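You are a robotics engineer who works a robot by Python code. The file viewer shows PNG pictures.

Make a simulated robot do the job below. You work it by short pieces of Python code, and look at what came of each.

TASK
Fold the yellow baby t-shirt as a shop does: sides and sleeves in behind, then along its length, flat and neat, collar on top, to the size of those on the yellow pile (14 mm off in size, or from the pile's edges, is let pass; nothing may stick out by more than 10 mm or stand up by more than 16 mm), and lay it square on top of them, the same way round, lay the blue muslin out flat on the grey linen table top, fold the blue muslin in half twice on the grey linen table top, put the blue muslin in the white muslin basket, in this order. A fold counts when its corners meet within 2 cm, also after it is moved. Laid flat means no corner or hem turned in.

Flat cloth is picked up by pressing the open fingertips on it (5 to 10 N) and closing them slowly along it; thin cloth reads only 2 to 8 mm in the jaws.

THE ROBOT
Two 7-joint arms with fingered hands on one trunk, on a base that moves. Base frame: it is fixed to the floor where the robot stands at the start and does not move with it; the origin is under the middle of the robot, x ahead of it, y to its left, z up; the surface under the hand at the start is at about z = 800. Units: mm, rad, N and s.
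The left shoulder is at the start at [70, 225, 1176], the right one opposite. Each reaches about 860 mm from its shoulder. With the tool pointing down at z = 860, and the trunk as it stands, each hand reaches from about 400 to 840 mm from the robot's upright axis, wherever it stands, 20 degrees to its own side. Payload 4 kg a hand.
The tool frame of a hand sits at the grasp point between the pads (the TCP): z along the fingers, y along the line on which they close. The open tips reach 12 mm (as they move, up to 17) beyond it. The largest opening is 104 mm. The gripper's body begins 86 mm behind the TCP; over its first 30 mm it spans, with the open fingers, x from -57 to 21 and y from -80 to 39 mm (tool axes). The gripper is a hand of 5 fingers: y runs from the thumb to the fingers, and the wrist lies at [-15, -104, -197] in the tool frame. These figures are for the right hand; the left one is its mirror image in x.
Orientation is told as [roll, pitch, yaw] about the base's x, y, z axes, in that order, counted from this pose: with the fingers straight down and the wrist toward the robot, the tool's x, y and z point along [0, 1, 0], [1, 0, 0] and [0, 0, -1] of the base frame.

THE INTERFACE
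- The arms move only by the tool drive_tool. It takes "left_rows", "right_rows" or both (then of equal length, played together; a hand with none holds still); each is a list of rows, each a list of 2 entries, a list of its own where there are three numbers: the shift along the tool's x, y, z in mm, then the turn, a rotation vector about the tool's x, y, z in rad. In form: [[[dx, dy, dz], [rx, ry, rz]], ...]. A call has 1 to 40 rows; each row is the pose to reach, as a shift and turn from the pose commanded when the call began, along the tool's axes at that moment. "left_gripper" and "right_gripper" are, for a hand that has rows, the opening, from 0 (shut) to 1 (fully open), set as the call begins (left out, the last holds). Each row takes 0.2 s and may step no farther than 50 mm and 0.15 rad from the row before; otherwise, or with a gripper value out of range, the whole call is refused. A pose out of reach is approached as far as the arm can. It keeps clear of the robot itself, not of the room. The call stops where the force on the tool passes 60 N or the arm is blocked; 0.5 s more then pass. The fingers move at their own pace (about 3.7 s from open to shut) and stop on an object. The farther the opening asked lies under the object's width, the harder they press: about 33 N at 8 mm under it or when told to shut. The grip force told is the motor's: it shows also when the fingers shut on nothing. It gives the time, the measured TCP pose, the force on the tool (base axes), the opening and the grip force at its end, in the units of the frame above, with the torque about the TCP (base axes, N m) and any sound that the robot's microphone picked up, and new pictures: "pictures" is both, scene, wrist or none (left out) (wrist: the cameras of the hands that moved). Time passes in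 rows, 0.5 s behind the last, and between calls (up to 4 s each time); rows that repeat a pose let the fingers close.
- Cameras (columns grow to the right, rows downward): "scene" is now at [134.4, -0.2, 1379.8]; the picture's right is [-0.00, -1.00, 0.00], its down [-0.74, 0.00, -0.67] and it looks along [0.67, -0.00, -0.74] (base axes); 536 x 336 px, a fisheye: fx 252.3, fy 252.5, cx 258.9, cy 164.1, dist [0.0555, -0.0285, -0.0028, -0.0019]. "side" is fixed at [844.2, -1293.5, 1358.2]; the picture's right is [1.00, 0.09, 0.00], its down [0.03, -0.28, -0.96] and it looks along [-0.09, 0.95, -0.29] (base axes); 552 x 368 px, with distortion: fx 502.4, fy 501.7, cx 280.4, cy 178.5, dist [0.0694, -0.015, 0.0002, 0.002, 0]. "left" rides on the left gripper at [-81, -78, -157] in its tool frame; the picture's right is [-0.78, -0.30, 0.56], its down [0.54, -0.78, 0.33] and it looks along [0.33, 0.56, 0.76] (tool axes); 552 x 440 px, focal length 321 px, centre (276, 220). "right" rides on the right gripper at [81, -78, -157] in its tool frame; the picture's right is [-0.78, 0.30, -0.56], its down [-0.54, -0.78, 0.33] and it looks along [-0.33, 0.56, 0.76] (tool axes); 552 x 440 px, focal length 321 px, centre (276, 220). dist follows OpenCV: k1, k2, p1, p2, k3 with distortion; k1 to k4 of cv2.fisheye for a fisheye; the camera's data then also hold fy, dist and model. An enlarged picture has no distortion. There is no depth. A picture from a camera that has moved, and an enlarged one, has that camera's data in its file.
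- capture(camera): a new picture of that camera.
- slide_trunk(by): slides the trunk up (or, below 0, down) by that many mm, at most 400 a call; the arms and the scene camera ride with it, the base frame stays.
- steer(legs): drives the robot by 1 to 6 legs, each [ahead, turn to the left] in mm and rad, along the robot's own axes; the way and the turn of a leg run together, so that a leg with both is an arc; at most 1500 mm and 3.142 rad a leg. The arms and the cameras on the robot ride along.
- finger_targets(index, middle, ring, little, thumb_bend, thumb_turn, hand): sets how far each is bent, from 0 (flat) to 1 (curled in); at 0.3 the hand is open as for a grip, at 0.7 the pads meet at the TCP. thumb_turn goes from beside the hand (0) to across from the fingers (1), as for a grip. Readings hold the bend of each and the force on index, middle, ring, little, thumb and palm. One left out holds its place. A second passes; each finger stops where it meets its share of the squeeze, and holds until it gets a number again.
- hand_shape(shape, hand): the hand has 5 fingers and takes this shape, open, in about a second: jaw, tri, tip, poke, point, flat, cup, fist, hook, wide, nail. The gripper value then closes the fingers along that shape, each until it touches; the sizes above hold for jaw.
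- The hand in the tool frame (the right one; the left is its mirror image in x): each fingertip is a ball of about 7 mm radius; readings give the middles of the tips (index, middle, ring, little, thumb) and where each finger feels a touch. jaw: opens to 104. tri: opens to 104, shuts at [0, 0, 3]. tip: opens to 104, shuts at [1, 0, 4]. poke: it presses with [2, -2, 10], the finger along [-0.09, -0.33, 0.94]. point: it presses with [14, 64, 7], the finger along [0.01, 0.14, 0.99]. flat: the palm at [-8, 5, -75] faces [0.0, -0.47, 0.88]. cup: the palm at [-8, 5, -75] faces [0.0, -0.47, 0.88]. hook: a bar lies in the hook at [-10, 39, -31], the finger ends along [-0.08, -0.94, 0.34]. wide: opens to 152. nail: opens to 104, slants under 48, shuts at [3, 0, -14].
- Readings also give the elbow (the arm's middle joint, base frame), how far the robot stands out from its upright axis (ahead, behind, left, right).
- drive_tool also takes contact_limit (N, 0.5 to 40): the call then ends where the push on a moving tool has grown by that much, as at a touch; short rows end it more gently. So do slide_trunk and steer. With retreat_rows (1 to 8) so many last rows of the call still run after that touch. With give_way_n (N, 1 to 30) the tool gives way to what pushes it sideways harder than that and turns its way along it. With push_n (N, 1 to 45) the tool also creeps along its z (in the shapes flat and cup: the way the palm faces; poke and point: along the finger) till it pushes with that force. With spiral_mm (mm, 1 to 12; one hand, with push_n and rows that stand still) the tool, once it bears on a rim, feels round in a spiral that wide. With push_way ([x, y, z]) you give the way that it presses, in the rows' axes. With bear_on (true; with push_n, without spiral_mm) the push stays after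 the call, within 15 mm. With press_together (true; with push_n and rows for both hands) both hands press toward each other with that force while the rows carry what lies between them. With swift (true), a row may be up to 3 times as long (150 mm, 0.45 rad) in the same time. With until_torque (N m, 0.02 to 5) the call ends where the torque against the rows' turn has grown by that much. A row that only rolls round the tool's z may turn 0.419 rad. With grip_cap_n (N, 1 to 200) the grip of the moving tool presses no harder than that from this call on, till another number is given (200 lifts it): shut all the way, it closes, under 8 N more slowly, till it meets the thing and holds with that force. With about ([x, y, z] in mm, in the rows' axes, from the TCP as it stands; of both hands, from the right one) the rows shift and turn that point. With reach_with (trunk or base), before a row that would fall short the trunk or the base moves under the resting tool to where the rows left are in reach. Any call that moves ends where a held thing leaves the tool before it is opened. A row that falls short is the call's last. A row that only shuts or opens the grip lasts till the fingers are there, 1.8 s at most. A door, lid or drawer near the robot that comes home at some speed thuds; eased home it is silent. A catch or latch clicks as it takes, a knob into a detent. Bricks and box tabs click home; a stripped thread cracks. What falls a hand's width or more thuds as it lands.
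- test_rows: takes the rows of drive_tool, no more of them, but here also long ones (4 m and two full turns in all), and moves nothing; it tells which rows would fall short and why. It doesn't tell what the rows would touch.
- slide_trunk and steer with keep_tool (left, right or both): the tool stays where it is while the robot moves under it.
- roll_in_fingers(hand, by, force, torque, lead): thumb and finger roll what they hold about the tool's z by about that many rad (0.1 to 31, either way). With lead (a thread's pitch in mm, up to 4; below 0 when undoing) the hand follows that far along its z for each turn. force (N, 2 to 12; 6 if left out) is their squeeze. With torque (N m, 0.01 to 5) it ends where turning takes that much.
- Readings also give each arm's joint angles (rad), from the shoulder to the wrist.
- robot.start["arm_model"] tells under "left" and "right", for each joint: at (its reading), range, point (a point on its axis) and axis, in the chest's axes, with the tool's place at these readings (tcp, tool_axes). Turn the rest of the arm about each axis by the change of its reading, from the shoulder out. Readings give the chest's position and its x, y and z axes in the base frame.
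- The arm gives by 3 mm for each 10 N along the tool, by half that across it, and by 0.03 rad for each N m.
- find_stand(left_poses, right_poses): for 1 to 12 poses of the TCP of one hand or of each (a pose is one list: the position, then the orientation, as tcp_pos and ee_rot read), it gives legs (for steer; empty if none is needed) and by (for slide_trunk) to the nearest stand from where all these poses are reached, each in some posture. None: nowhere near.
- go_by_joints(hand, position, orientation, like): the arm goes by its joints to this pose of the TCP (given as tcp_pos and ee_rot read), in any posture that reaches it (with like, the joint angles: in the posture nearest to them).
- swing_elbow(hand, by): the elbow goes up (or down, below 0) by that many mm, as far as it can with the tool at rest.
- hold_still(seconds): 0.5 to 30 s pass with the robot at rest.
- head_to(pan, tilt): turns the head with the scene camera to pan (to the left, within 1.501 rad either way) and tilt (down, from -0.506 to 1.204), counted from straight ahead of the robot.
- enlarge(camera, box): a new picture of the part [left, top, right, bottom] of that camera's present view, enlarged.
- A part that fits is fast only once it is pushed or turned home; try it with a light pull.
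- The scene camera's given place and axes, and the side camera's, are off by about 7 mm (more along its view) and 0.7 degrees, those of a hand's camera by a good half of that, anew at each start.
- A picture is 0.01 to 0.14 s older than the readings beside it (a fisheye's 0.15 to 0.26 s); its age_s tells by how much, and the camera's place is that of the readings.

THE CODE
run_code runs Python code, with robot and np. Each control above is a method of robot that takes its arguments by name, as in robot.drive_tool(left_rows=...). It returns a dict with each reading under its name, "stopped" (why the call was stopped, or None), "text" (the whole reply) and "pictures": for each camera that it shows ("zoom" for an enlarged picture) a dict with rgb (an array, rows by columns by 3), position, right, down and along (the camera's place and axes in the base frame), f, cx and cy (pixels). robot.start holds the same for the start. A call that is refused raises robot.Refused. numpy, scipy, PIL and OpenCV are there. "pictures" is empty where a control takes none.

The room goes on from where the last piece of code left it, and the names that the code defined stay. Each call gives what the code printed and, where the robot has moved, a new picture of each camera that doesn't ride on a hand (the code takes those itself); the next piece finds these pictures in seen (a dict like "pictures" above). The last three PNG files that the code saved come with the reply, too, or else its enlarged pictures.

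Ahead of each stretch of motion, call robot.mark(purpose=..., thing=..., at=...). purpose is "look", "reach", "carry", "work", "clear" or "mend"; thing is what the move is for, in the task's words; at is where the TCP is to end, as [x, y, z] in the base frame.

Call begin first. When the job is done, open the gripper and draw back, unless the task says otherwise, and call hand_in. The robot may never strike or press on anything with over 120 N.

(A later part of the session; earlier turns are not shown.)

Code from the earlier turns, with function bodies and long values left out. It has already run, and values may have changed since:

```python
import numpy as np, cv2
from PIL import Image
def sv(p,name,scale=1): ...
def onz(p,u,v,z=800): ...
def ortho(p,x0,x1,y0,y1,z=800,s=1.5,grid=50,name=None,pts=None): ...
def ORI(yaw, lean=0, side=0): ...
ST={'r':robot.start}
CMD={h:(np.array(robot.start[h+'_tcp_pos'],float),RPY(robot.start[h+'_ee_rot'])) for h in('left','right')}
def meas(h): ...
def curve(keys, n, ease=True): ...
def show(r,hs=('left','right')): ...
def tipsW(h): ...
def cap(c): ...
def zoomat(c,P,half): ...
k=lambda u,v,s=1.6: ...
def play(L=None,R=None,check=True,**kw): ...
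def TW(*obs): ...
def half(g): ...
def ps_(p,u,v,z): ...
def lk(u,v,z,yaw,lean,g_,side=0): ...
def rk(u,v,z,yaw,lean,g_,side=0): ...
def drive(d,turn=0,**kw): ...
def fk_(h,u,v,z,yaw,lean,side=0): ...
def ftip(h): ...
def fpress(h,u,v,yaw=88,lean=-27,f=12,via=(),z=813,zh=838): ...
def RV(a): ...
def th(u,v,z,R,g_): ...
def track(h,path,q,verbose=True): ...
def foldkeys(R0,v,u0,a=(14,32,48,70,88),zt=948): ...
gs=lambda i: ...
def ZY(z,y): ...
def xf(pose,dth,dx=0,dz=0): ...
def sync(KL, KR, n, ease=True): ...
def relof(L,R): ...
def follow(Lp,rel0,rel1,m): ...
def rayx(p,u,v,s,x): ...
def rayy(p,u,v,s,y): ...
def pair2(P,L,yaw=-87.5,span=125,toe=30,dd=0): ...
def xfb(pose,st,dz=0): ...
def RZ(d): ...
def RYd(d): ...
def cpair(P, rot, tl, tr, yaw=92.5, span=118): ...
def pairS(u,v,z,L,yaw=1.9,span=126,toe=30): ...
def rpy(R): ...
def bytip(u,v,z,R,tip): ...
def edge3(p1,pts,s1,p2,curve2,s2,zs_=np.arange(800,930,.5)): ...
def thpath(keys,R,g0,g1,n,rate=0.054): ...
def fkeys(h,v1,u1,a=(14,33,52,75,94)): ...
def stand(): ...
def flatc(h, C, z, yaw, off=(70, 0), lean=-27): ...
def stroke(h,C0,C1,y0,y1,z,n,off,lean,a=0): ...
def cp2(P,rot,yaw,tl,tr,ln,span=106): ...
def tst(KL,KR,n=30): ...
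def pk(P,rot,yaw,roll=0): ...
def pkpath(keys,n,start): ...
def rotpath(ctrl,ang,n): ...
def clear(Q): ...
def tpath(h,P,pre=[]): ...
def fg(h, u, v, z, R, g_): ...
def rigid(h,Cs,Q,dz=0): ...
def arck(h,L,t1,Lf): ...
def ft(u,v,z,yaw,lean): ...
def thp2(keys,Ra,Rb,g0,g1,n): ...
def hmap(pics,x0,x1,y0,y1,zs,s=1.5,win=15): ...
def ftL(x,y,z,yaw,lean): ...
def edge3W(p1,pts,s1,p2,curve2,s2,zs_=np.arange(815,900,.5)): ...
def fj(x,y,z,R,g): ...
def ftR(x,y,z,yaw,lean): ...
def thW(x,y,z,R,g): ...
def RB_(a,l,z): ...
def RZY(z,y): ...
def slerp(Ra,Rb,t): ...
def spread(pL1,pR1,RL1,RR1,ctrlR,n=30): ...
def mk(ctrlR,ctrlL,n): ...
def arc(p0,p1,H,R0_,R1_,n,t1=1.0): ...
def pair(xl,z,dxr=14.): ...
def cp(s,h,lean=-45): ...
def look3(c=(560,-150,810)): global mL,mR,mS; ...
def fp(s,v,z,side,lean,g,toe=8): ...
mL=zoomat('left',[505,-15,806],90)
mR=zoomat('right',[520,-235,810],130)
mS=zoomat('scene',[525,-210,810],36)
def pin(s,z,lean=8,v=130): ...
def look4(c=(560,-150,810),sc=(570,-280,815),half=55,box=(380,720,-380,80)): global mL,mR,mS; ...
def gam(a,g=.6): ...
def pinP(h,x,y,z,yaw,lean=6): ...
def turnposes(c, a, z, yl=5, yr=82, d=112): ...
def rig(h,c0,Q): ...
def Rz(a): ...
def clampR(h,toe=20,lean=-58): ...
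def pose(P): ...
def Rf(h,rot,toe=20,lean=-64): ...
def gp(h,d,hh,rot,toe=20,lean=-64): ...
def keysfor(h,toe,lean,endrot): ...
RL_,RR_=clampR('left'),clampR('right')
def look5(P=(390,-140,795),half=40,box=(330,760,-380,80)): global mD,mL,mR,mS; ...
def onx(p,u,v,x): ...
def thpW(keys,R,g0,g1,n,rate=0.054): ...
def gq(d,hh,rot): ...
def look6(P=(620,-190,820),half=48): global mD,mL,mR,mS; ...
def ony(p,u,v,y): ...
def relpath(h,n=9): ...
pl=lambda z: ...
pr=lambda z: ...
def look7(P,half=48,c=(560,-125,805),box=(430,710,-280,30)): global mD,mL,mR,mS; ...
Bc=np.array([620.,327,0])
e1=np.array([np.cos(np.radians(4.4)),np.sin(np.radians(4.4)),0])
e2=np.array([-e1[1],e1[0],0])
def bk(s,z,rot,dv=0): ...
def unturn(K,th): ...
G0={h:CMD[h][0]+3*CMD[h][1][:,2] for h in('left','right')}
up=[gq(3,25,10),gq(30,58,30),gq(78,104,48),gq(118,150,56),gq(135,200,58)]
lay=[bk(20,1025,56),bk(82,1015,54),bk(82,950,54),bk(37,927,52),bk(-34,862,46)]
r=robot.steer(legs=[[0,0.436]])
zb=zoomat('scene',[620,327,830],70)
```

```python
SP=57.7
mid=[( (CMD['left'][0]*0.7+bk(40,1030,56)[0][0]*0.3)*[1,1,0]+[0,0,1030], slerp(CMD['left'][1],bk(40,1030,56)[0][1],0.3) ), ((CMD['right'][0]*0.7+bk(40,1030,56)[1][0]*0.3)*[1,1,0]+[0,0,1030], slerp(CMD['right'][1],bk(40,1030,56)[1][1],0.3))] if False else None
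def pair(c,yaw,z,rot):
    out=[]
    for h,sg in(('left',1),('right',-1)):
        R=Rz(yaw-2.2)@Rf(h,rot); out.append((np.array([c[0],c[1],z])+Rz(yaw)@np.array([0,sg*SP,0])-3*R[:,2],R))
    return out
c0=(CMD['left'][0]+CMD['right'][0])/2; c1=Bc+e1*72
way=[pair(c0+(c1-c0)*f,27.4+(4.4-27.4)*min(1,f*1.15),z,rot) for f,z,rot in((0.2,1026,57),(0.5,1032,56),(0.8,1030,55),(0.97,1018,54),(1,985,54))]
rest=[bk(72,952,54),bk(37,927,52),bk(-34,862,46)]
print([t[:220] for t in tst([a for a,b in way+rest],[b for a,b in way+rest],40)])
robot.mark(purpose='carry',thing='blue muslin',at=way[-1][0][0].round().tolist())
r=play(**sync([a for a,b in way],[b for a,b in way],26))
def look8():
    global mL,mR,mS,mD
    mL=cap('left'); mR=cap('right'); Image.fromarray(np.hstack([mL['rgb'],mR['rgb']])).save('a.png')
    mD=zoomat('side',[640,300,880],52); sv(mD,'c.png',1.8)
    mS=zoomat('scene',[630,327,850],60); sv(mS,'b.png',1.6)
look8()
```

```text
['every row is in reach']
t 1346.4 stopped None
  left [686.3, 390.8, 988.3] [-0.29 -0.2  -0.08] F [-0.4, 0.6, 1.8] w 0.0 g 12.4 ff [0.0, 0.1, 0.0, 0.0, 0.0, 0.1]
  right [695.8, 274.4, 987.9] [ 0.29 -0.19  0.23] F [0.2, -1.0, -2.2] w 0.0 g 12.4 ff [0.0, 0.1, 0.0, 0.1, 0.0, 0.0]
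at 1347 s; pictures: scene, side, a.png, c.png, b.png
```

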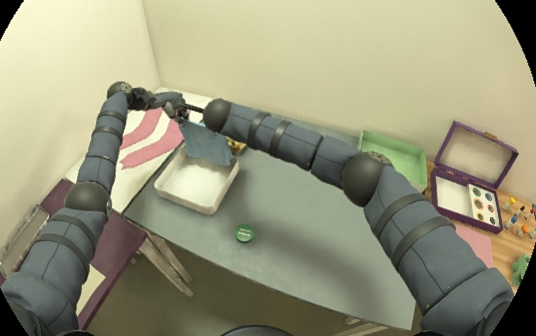

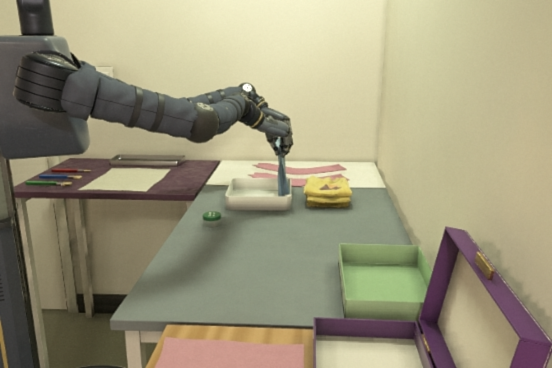

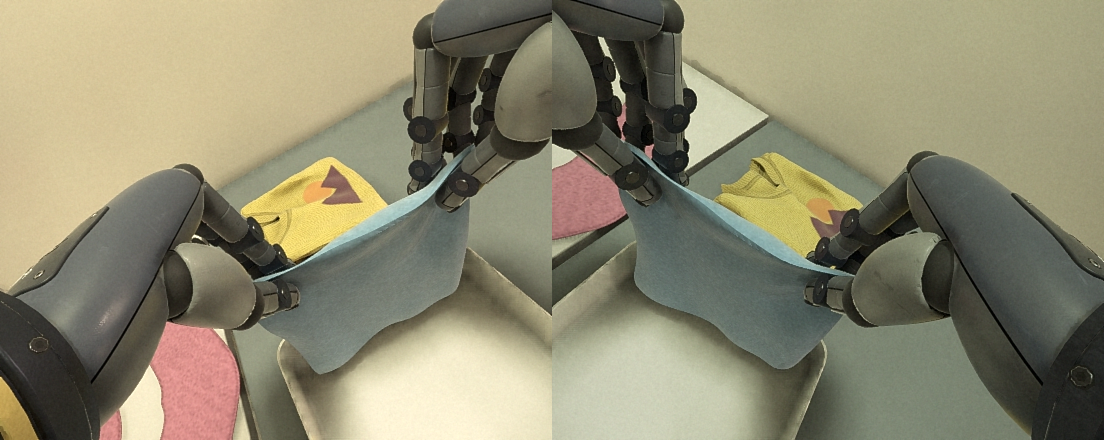

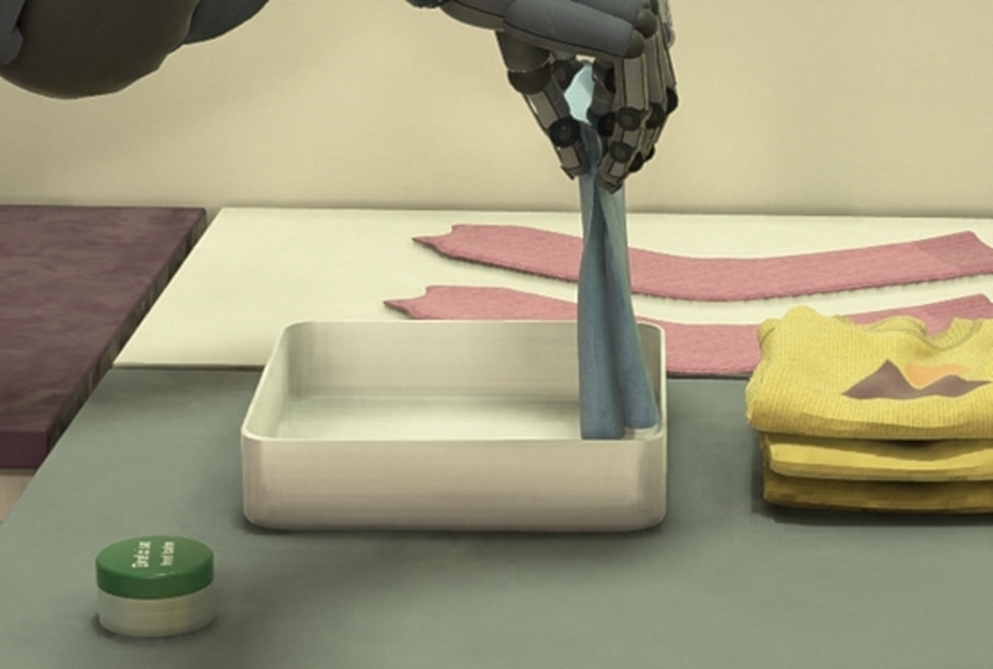

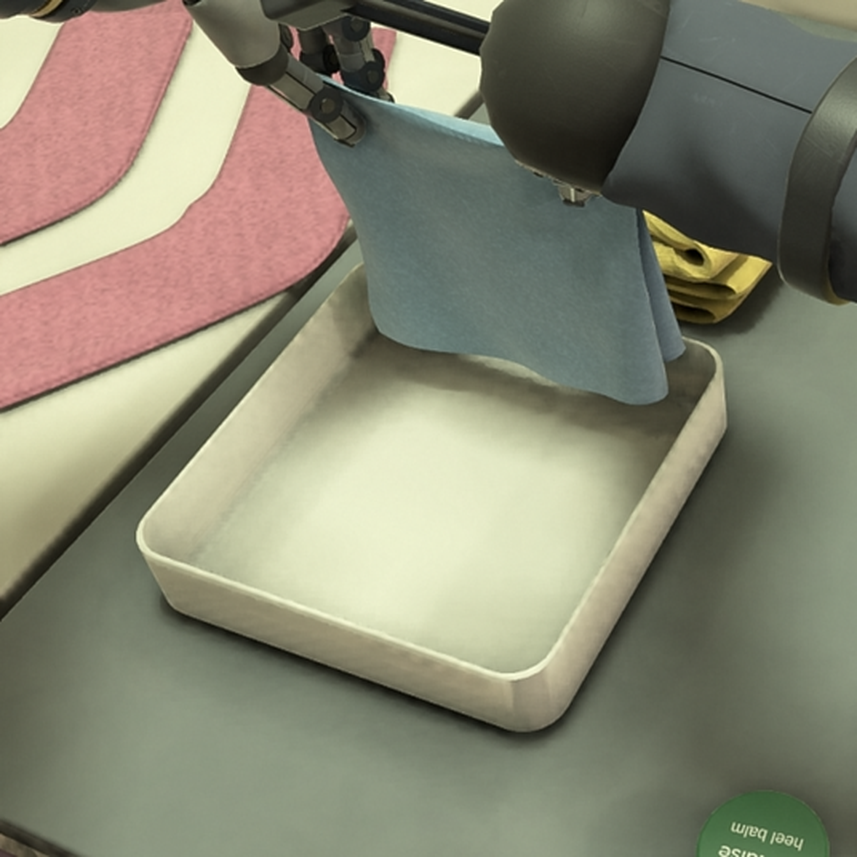

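```python
def inb(X): W=np.asarray(X)-Bc; return np.array([W@e1,W@e2,W[2]]).round(0)
X,res=TW((mD,657,420,1.8),(mS,686,350,1.6)); print('front R',inb(X),res)
X,res=TW((mL,460,290,1),(mR,797-552,365,1)); print('back R',inb(X),res)
X,res=TW((mL,318,374,1),(mR,637-552,284,1)); print('back L',inb(X),res)
for nm,p,uv in(('L',mL,[(279,345),(284,339),(308,438),(470,250),(550,315)]),('R',mR,[(635-552,241),(556-552,305),(826-552,343),(797-552,438)])):
    print(nm,[inb(onz(p,u,v,850)).tolist() for u,v in uv])
print('rim scene',[inb(onz(mS,*k(u,v,1.6),850)).tolist() for u,v in((700,340),(721,362),(640,510),(550,665),(500,676),(160,558),(139,535),(250,390))])
print('rim z',ony(mD,*k(450,441,1.8),221).round(0))
```

```text
front R [100. -81. 848.] [2.6 2.6]
back R [ 83. -90. 799.] [7.8 7.8]
back L [ 66.  81. 830.] [0.6 0.6]
L [[101.0, 101.0, 850.0], [104.0, 94.0, 850.0], [20.0, 109.0, 850.0], [83.0, -104.0, 850.0], [6.0, -105.0, 850.0]]
R [[92.0, 105.0, 850.0], [15.0, 106.0, 850.0], [104.0, -101.0, 850.0], [23.0, -109.0, 850.0]]
rim scene [[105.0, -87.0, 850.0], [94.0, -103.0, 850.0], [-6.0, -107.0, 850.0], [-97.0, -107.0, 850.0], [-110.0, -90.0, 850.0], [-110.0, 85.0, 850.0], [-102.0, 102.0, 850.0], [-8.0, 107.0, 850.0]]
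rim z [627. 221. 847.]
at 1347 s; pictures: none, as the robot has not moved
```

```python
way=[bk(67,975,54),bk(70,958,54),bk(56,951,54),bk(38,943,53),bk(20,927,52)]
robot.mark(purpose='carry',thing='blue muslin',at=bk(-36,862,46)[0][0].round().tolist())
r=play(**sync([a for a,b in way],[b for a,b in way],14))
look8()
```

```text
t 1349.9 stopped None
  left [635.1, 387.2, 930.3] [-0.28 -0.23 -0.08] F [0.2, -0.7, 1.6] w 0.0 g 11.5 ff [0.1, 0.0, 0.0, 0.1, 0.1, 0.1]
  right [643.2, 270.9, 929.6] [ 0.28 -0.23  0.23] F [0.4, -0.9, -0.1] w 0.0 g 12.2 ff [0.0, 0.0, 0.0, 0.0, 0.1, 0.0]
at 1350 s; pictures: scene, side, a.png, c.png, b.png
```

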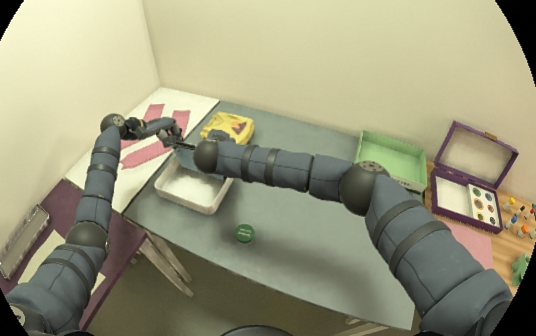

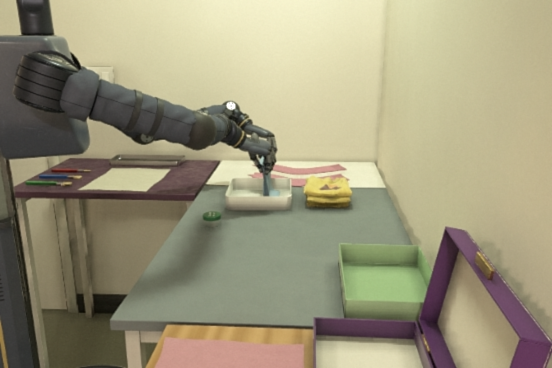

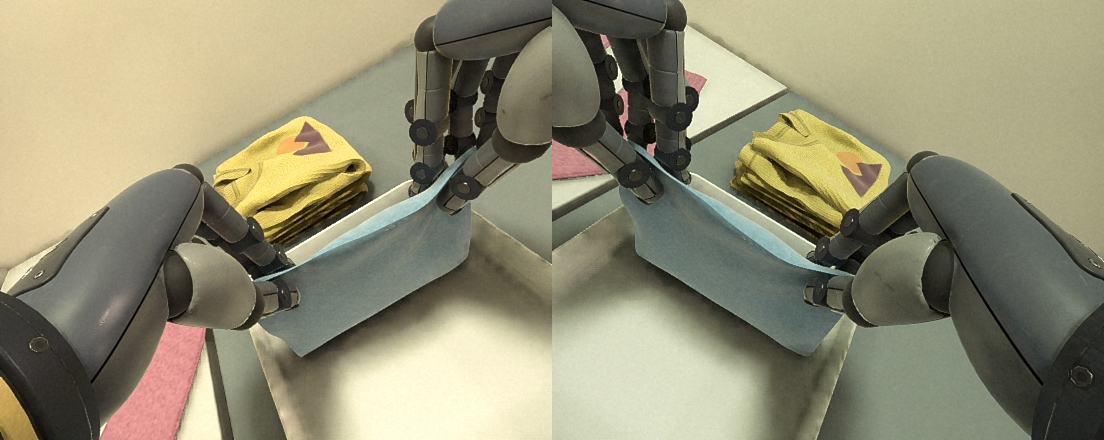

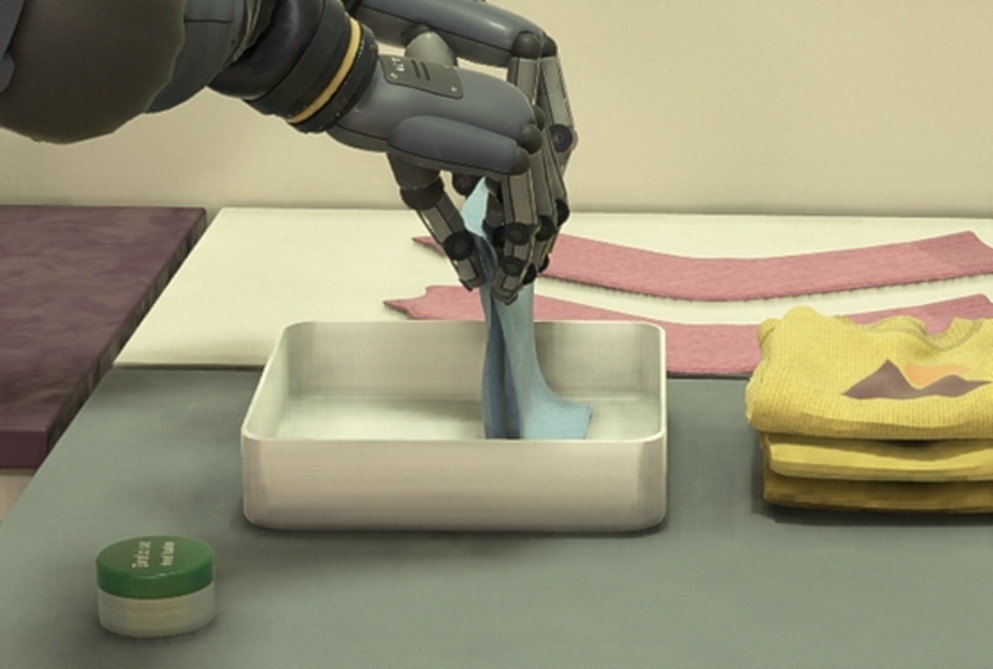

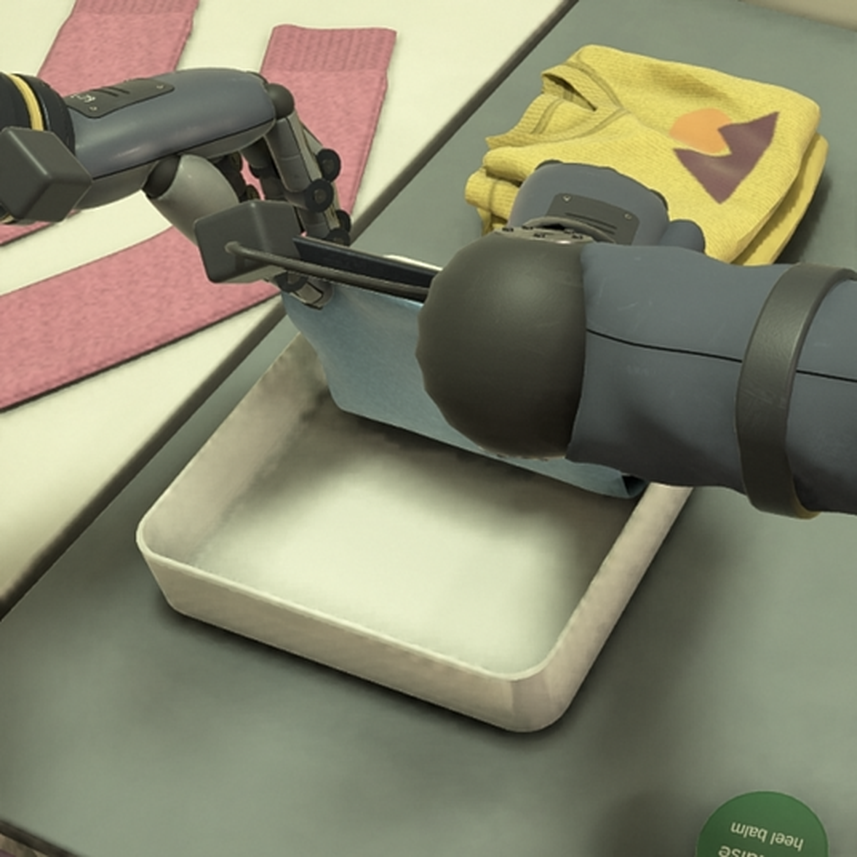

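```python
way=[bk(12,906,50),bk(-6,884,47),bk(-30,863,44)]
r=play(**sync([a for a,b in way],[b for a,b in way],10))
print([inb(t).tolist() for t in tipsW('left')],[inb(t).tolist() for t in tipsW('right')])
look8()
```

```text
t 1352.3 stopped None
  left [584.1, 383.5, 866.5] [-0.26 -0.37 -0.08] F [0.4, -1.3, 1.8] w 0.0 g 12.2 ff [0.2, 0.0, 0.0, 0.1, 0.0, 0.0]
  right [592.9, 267.0, 866.0] [ 0.26 -0.37  0.24] F [0.2, -0.5, -1.4] w 0.0 g 12.4 ff [0.0, 0.0, 0.1, 0.0, 0.1, 0.1]
[[-28.0, 52.0, 865.0], [-22.0, 67.0, 861.0], [-23.0, 85.0, 859.0], [-23.0, 103.0, 867.0], [-40.0, 60.0, 858.0]] [[-28.0, -49.0, 865.0], [-21.0, -66.0, 860.0], [-24.0, -84.0, 859.0], [-23.0, -101.0, 867.0], [-40.0, -57.0, 858.0]]
at 1352 s; pictures: scene, side, a.png, c.png, b.png
```

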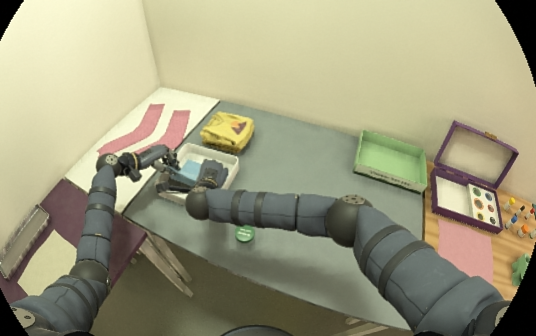

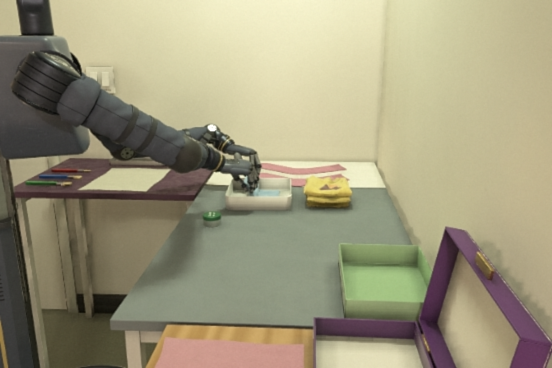

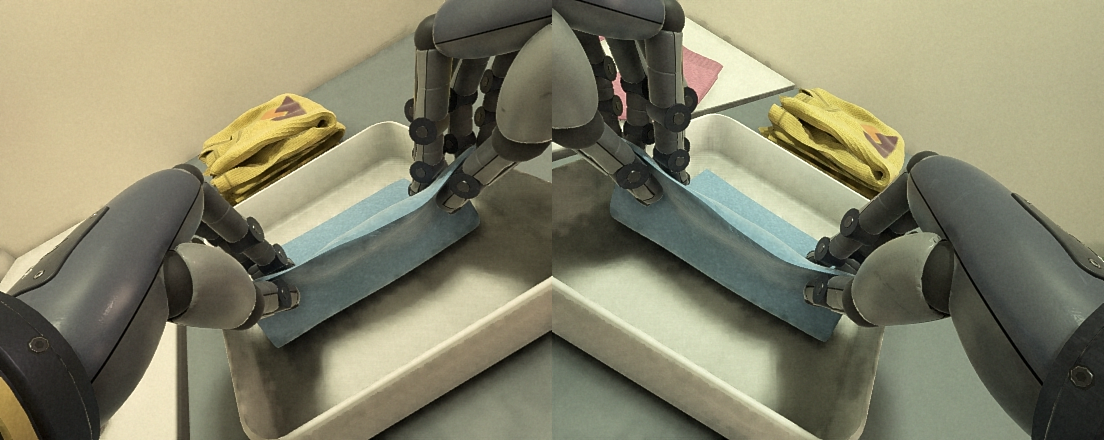

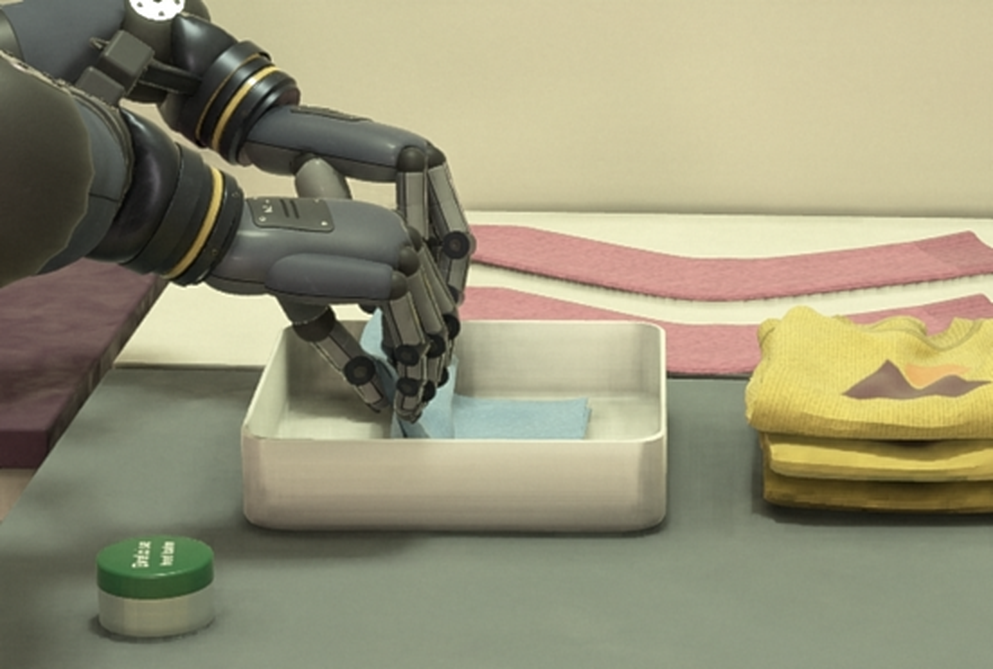

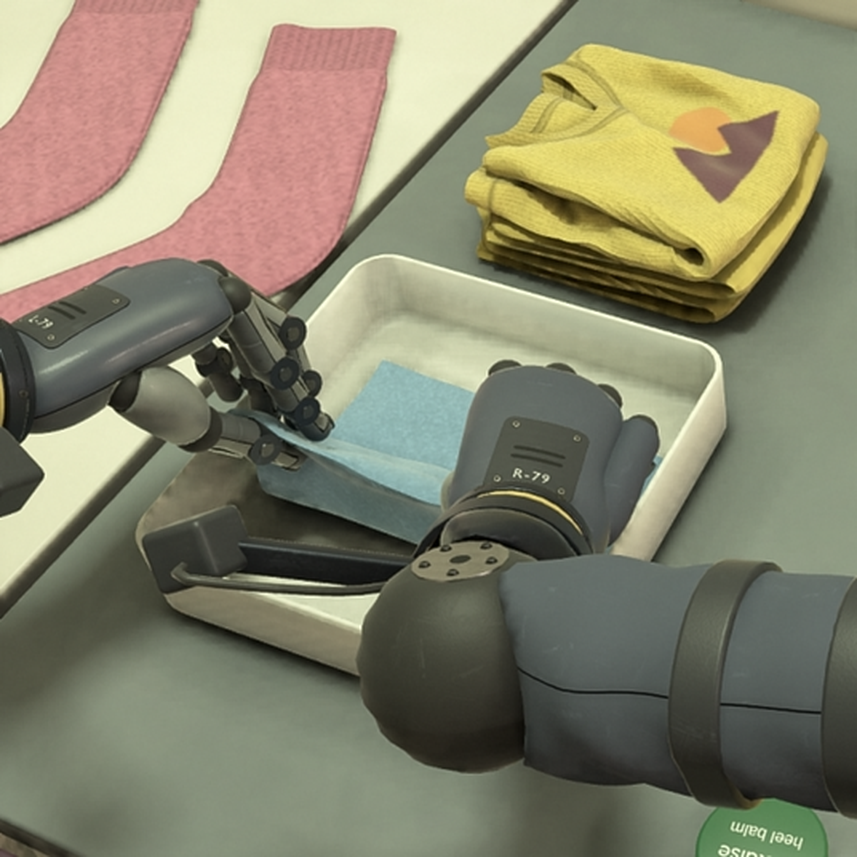

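```python
print('hem scene',inb(onz(mS,*k(383,361,1.6),811)),inb(onz(mS,*k(662,458,1.6),811)))
print('hem Rcam',inb(onz(mR,707-552,168,811)),inb(onz(mR,815-552,243,811)),'Lcam',inb(onz(mL,402,180,811)),inb(onz(mL,290,243,811)))
print(TW((mS,383,361,1.6),(mR,707-552,168,1)),TW((mS,383,361,1.6),(mD,588,398,1.8)))
print('near rim L',[inb(onz(mL,u,v,849)).tolist() for u,v in((285,437),(400,366),(550,278))],'R',[inb(onz(mR,u-552,v,849)).tolist() for u,v in((555,279),(700,366),(815,437))])
print('far rim L',[inb(onz(mL,u,v,849)).tolist() for u,v in((240,204),(370,126))],'R',[inb(onz(mR,u-552,v,849)).tolist() for u,v in((735,116),(862,196))])
print('bend',inb(onz(mL,277,349,808)),inb(onz(mL,479,225,808)),inb(onz(mR,826-552,343,808)))
```

```text
hem scene [ 62.  83. 811.] [ 54. -86. 811.]
hem Rcam [ 67.  83. 811.] [ 54. -42. 811.] Lcam [ 53. -80. 811.] [ 58.  40. 811.]
(array([668.6, 407.5, 820.6]), array([0.3, 0.3])) (array([677.1, 417.1, 808.2]), array([0., 0.]))
near rim L [[-107.0, 88.0, 849.0], [-106.0, 26.0, 849.0], [-107.0, -54.0, 849.0]] R [[-105.0, 47.0, 849.0], [-104.0, -27.0, 849.0], [-105.0, -87.0, 849.0]]
far rim L [[104.0, 63.0, 849.0], [105.0, -89.0, 849.0]] R [[113.0, 92.0, 849.0], [107.0, -57.0, 849.0]]
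bend [-34.  87. 808.] [-32. -84. 808.] [-30. -85. 808.]
at 1352 s; pictures: none, as the robot has not moved
```

```python
a=bk(-52,862,42)
r=play(**sync([a[0]],[a[1]],4),quiet=True)
robot.mark(purpose='clear',thing='blue muslin',at=(a[0][0]-e1*28+[0,0,42]).round().tolist())
def rel2(h,n=9):
    p,R=CMD[h]; return [(p-e1*8*(i+1)/n+[0,0,16*(i+1)/n],R) for i in range(n)]+[(p-e1*(8+5*j)+[0,0,16+5*j+0.4*j*j],R) for j in (1,2,3,4)]
r=play(L=rel2('left'),R=rel2('right'),lg=.45,rg=.45)
print([inb(t).tolist() for t in tipsW('left')],[inb(t).tolist() for t in tipsW('right')])
look8()
```

```text
t 1356.6 stopped None
  left [534.4, 379.6, 907.7] [-0.25 -0.4  -0.09] F [0.5, 0.3, 0.2] w 46.2 g 0.0 ff [0.1, 0.1, 0.0, 0.0, 0.0, 0.0]
  right [543.5, 263.0, 906.9] [ 0.25 -0.4   0.24] F [-0.7, -1.2, -0.9] w 46.5 g 0.0 ff [0.1, 0.0, 0.0, 0.0, 0.1, 0.0]
[[-55.0, 48.0, 917.0], [-49.0, 63.0, 914.0], [-46.0, 80.0, 913.0], [-44.0, 98.0, 921.0], [-109.0, 63.0, 892.0]] [[-54.0, -46.0, 917.0], [-51.0, -62.0, 912.0], [-46.0, -78.0, 912.0], [-44.0, -96.0, 921.0], [-108.0, -60.0, 892.0]]
at 1357 s; pictures: scene, side, a.png, c.png, b.png
```

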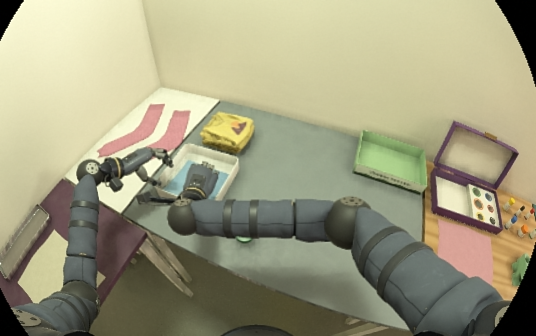

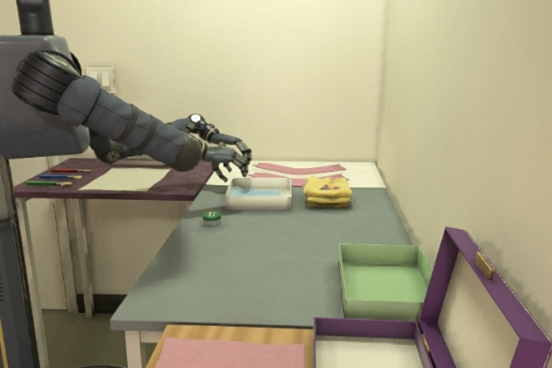

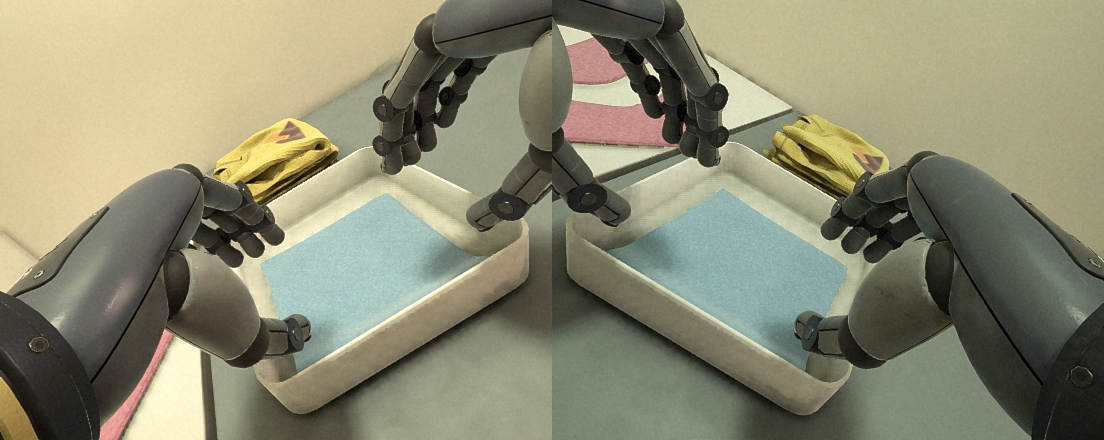

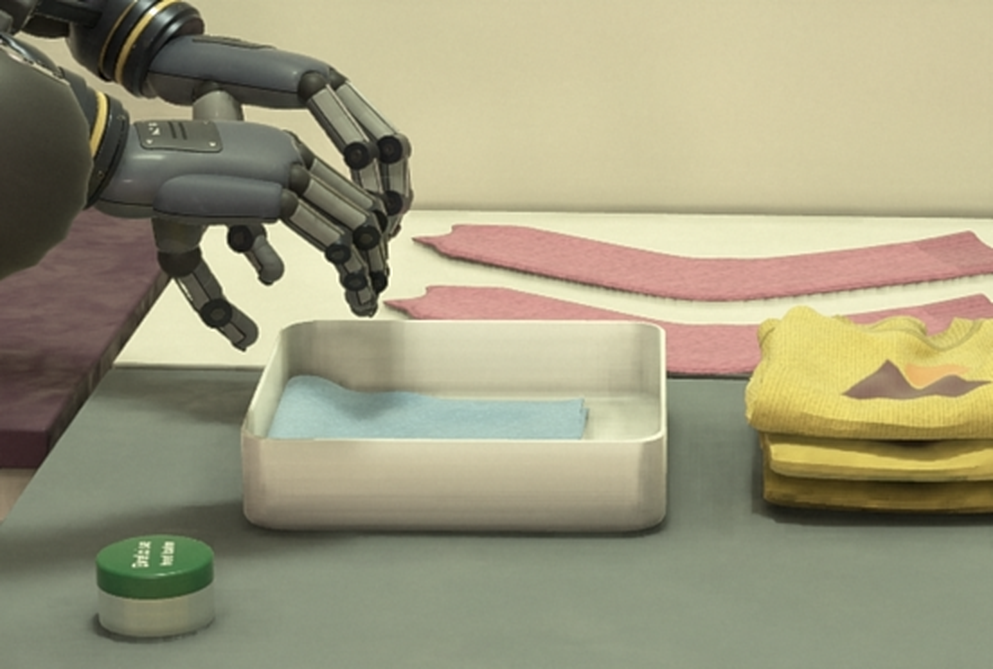

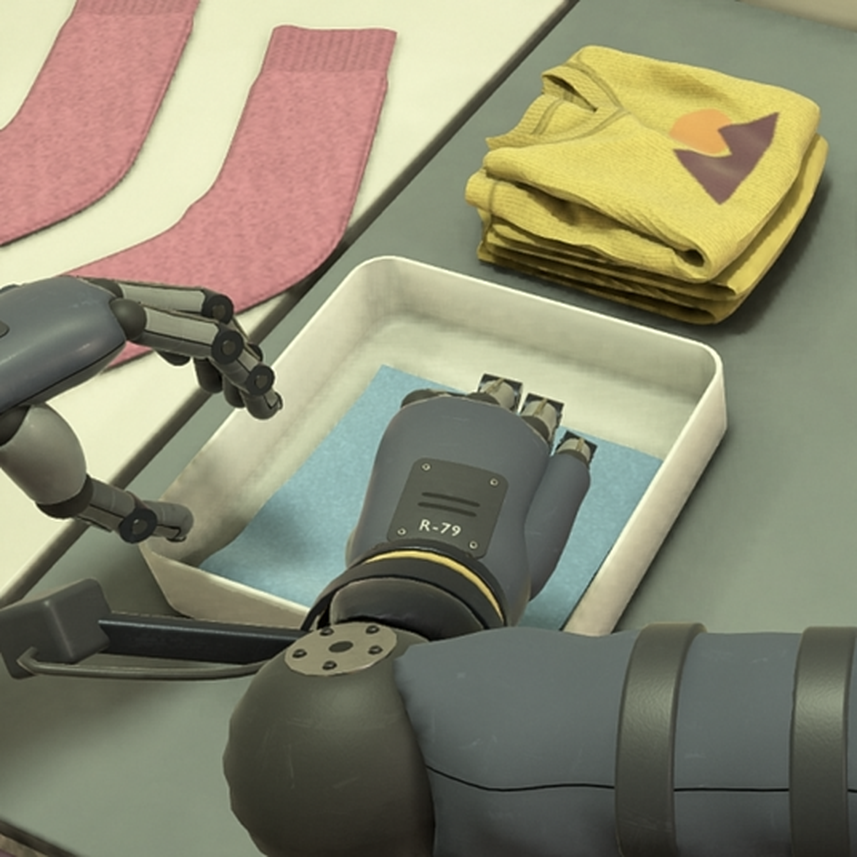

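```python
cL=Bc+e1*58+e2*83+[0,0,810]; cR=Bc+e1*54-e2*84+[0,0,810]
ims=[zoomat('left',cL,30),zoomat('left',cR,30),zoomat('right',cL,30),zoomat('right',cR,30)]
Image.fromarray(np.hstack([cv2.resize(z['rgb'],(330,330)) for z in ims])).save('a.png')
sv(zoomat('side',cL,14),'c.png',1.2)
```

```text
at 1357 s; pictures: a.png, c.png
```

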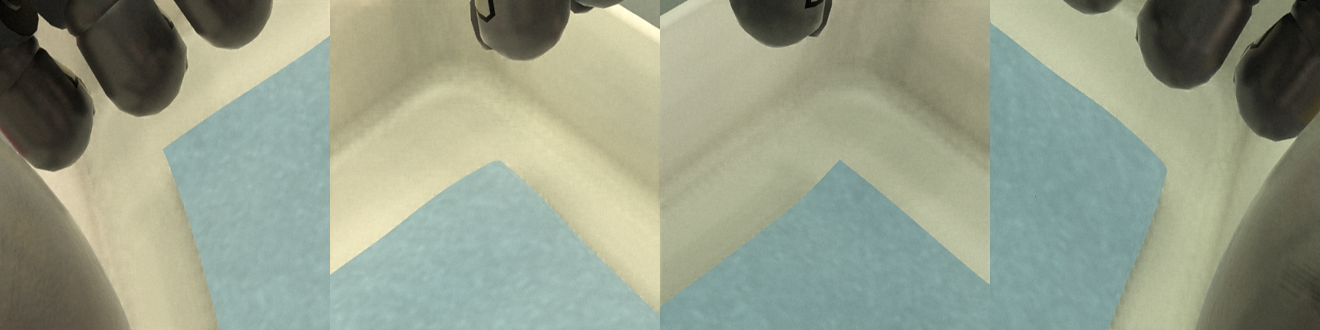

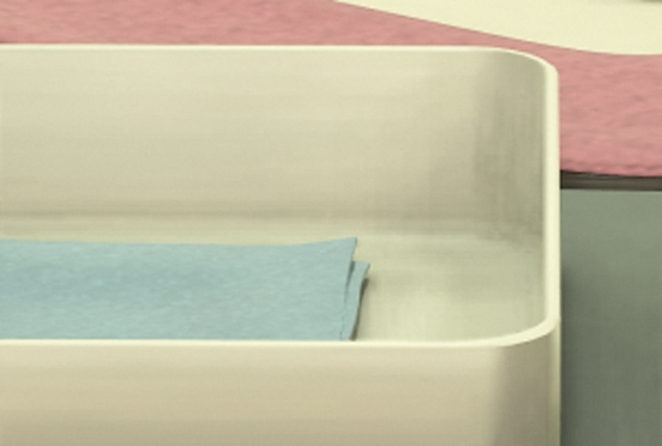

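```python
restR=(RB_(430,-230,1010),ORI(26.2+12,-15)); restL=(RB_(430,230,1010),ORI(26.2-12,-15))
KR=[(CMD['right'][0]+[-25,-50,55],CMD['right'][1]),(np.array([555,60,1000.]),ORI(28,-20)),restR]
KL=[(CMD['left'][0]+[5,5,40],CMD['left'][1]),(np.array([620,400,965.]),ORI(15,-8)),(np.array([690,400,950.]),ORI(38,6))]
print(tst(KL,KR,22))
p,R=KL[-1]; print(p+R@np.array([-81,-78,-157]))
robot.mark(purpose='look',thing='blue muslin',at=KL[-1][0].round().tolist())
r=play(**sync(KL,KR,22),lg=.8,rg=1.0)
mL=cap('left'); sv(mL,'a.png',1.5)
ims=[zoomat('left',cL,45),zoomat('left',cR,45)]
Image.fromarray(np.hstack([cv2.resize(z['rgb'],(600,600)) for z in ims])).save('b.png')
```

```text
['every row is in reach']
[ 691.67247138  298.51620243 1114.29315771]
t 1361.6 stopped None
  left [690.2, 400.1, 950.7] [-0.    0.1   0.66] F [0.5, -1.2, 1.5] w 82.9 g 0.1 ff [0.1, 0.0, 0.0, 0.0, 0.1, 0.1]
  right [602.5, -139.4, 1010.1] [-0.   -0.26  0.67] F [0.5, -0.7, 0.3] w 97.6 g 0.1 ff [0.0, 0.0, 0.1, 0.1, 0.0, 0.0]
at 1365 s; pictures: scene, side, a.png, b.png
```

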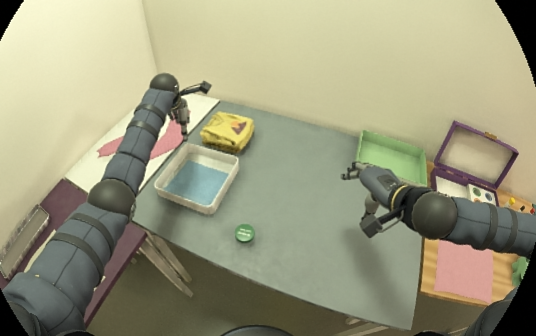

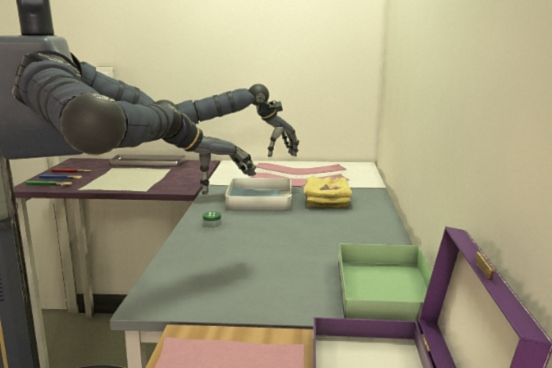

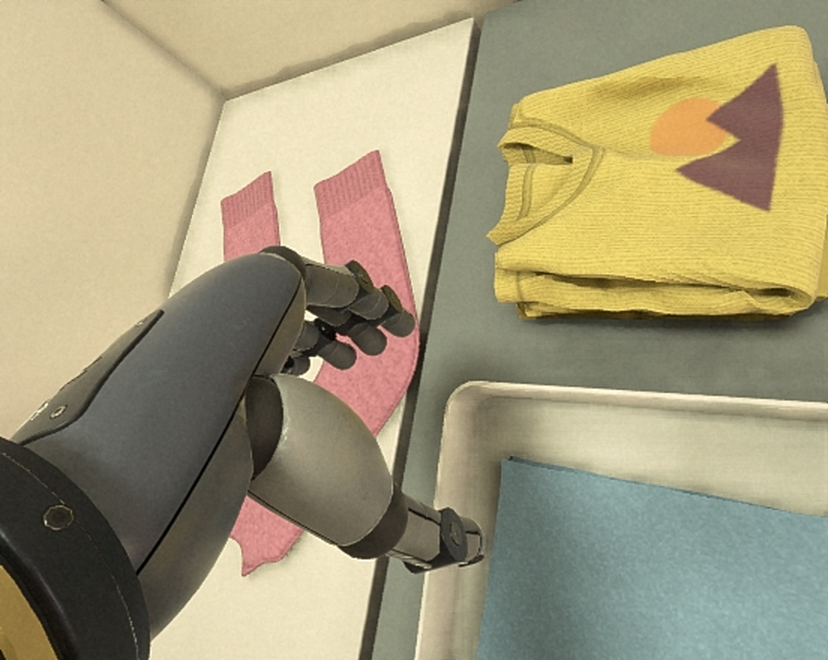

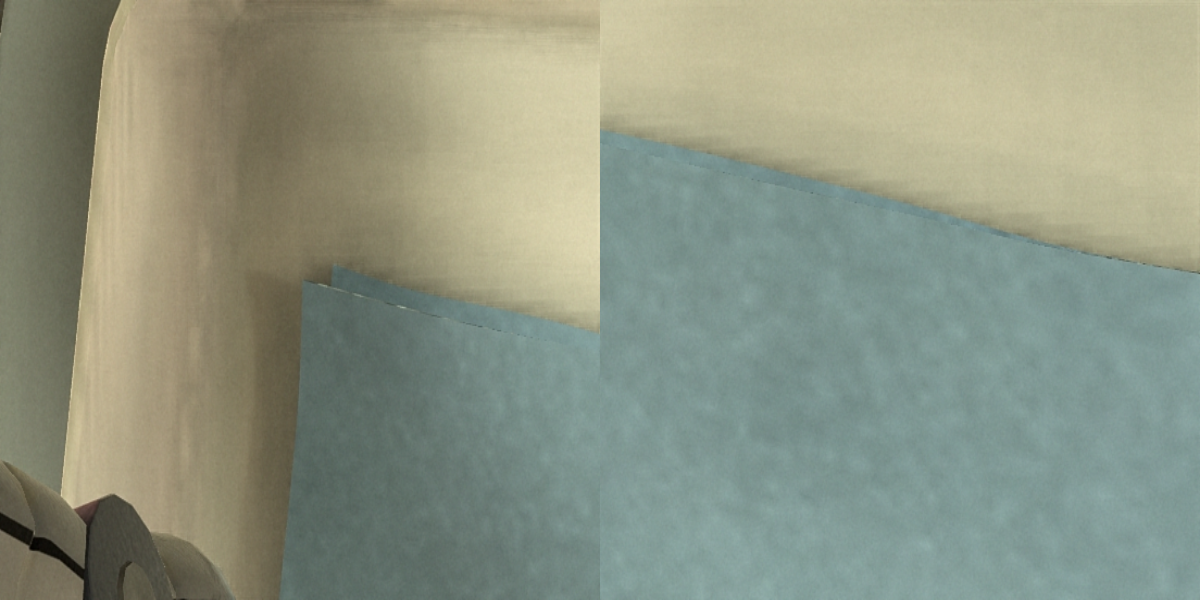

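```python
KL=[CMD['left'],(np.array([686,335,968.]),ORI(38,4))]
robot.mark(purpose='look',thing='blue muslin',at=[686,335,968])
r=play(L=curve(KL,6),lg=1.0)
mL=cap('left'); sv(mL,'a.png',1.5)
sv(zoomat('left',cR,40),'b.png',1.4)
```

```text
t 1367.3 stopped None
  left [685.8, 335.1, 968.9] [-0.    0.07  0.66] F [-0.5, 0.9, 0.8] w 96.6 g 0.0 ff [0.0, 0.0, 0.1, 0.0, 0.0, 0.0]
at 1369 s; pictures: scene, side, a.png, b.png
```

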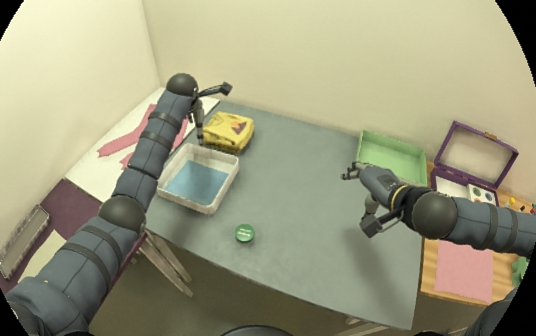

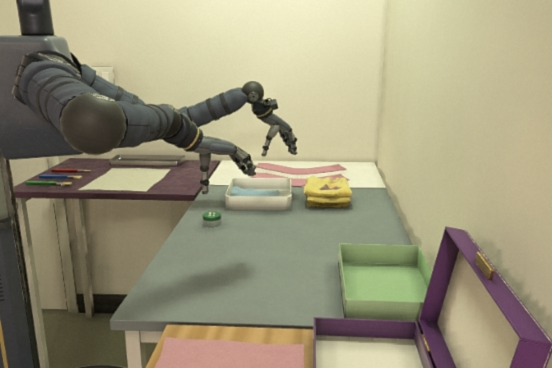

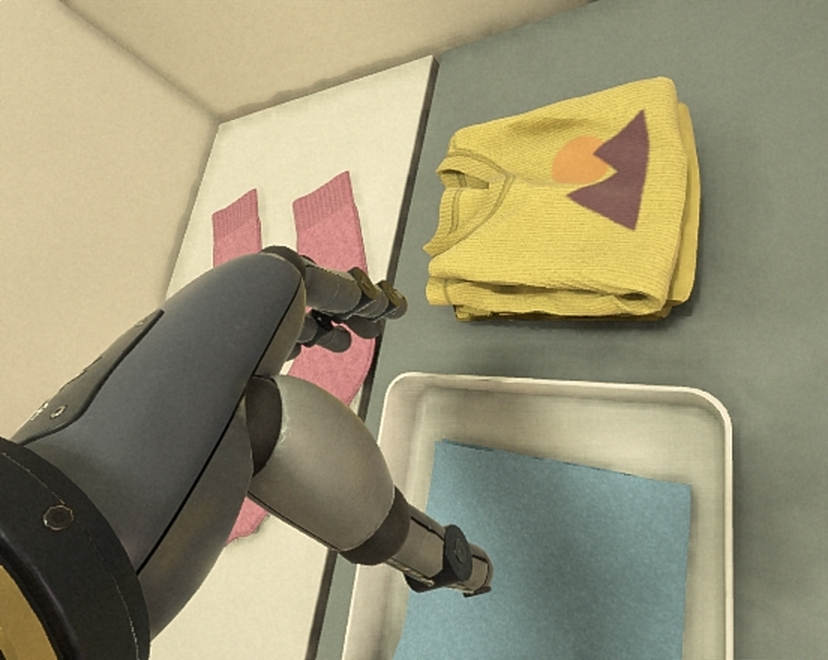

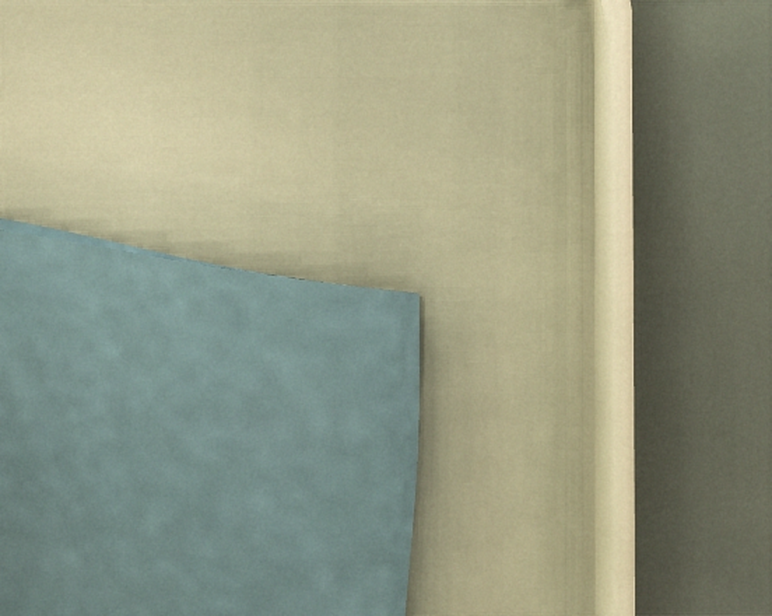

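```python
zp=zoomat('left',[850,340,850],105); print(zp['position'])
ortho(zp,740,960,220,470,852,3.6,20,'a.png'); sv(zp,'b.png',1.7)
zs=zoomat('side',[850,340,840],34); sv(zs,'c.png',1.7)
```

```text
[ 681.26091916  224.41332795 1138.64233862]
at 1374 s; pictures: a.png, b.png, c.png
```

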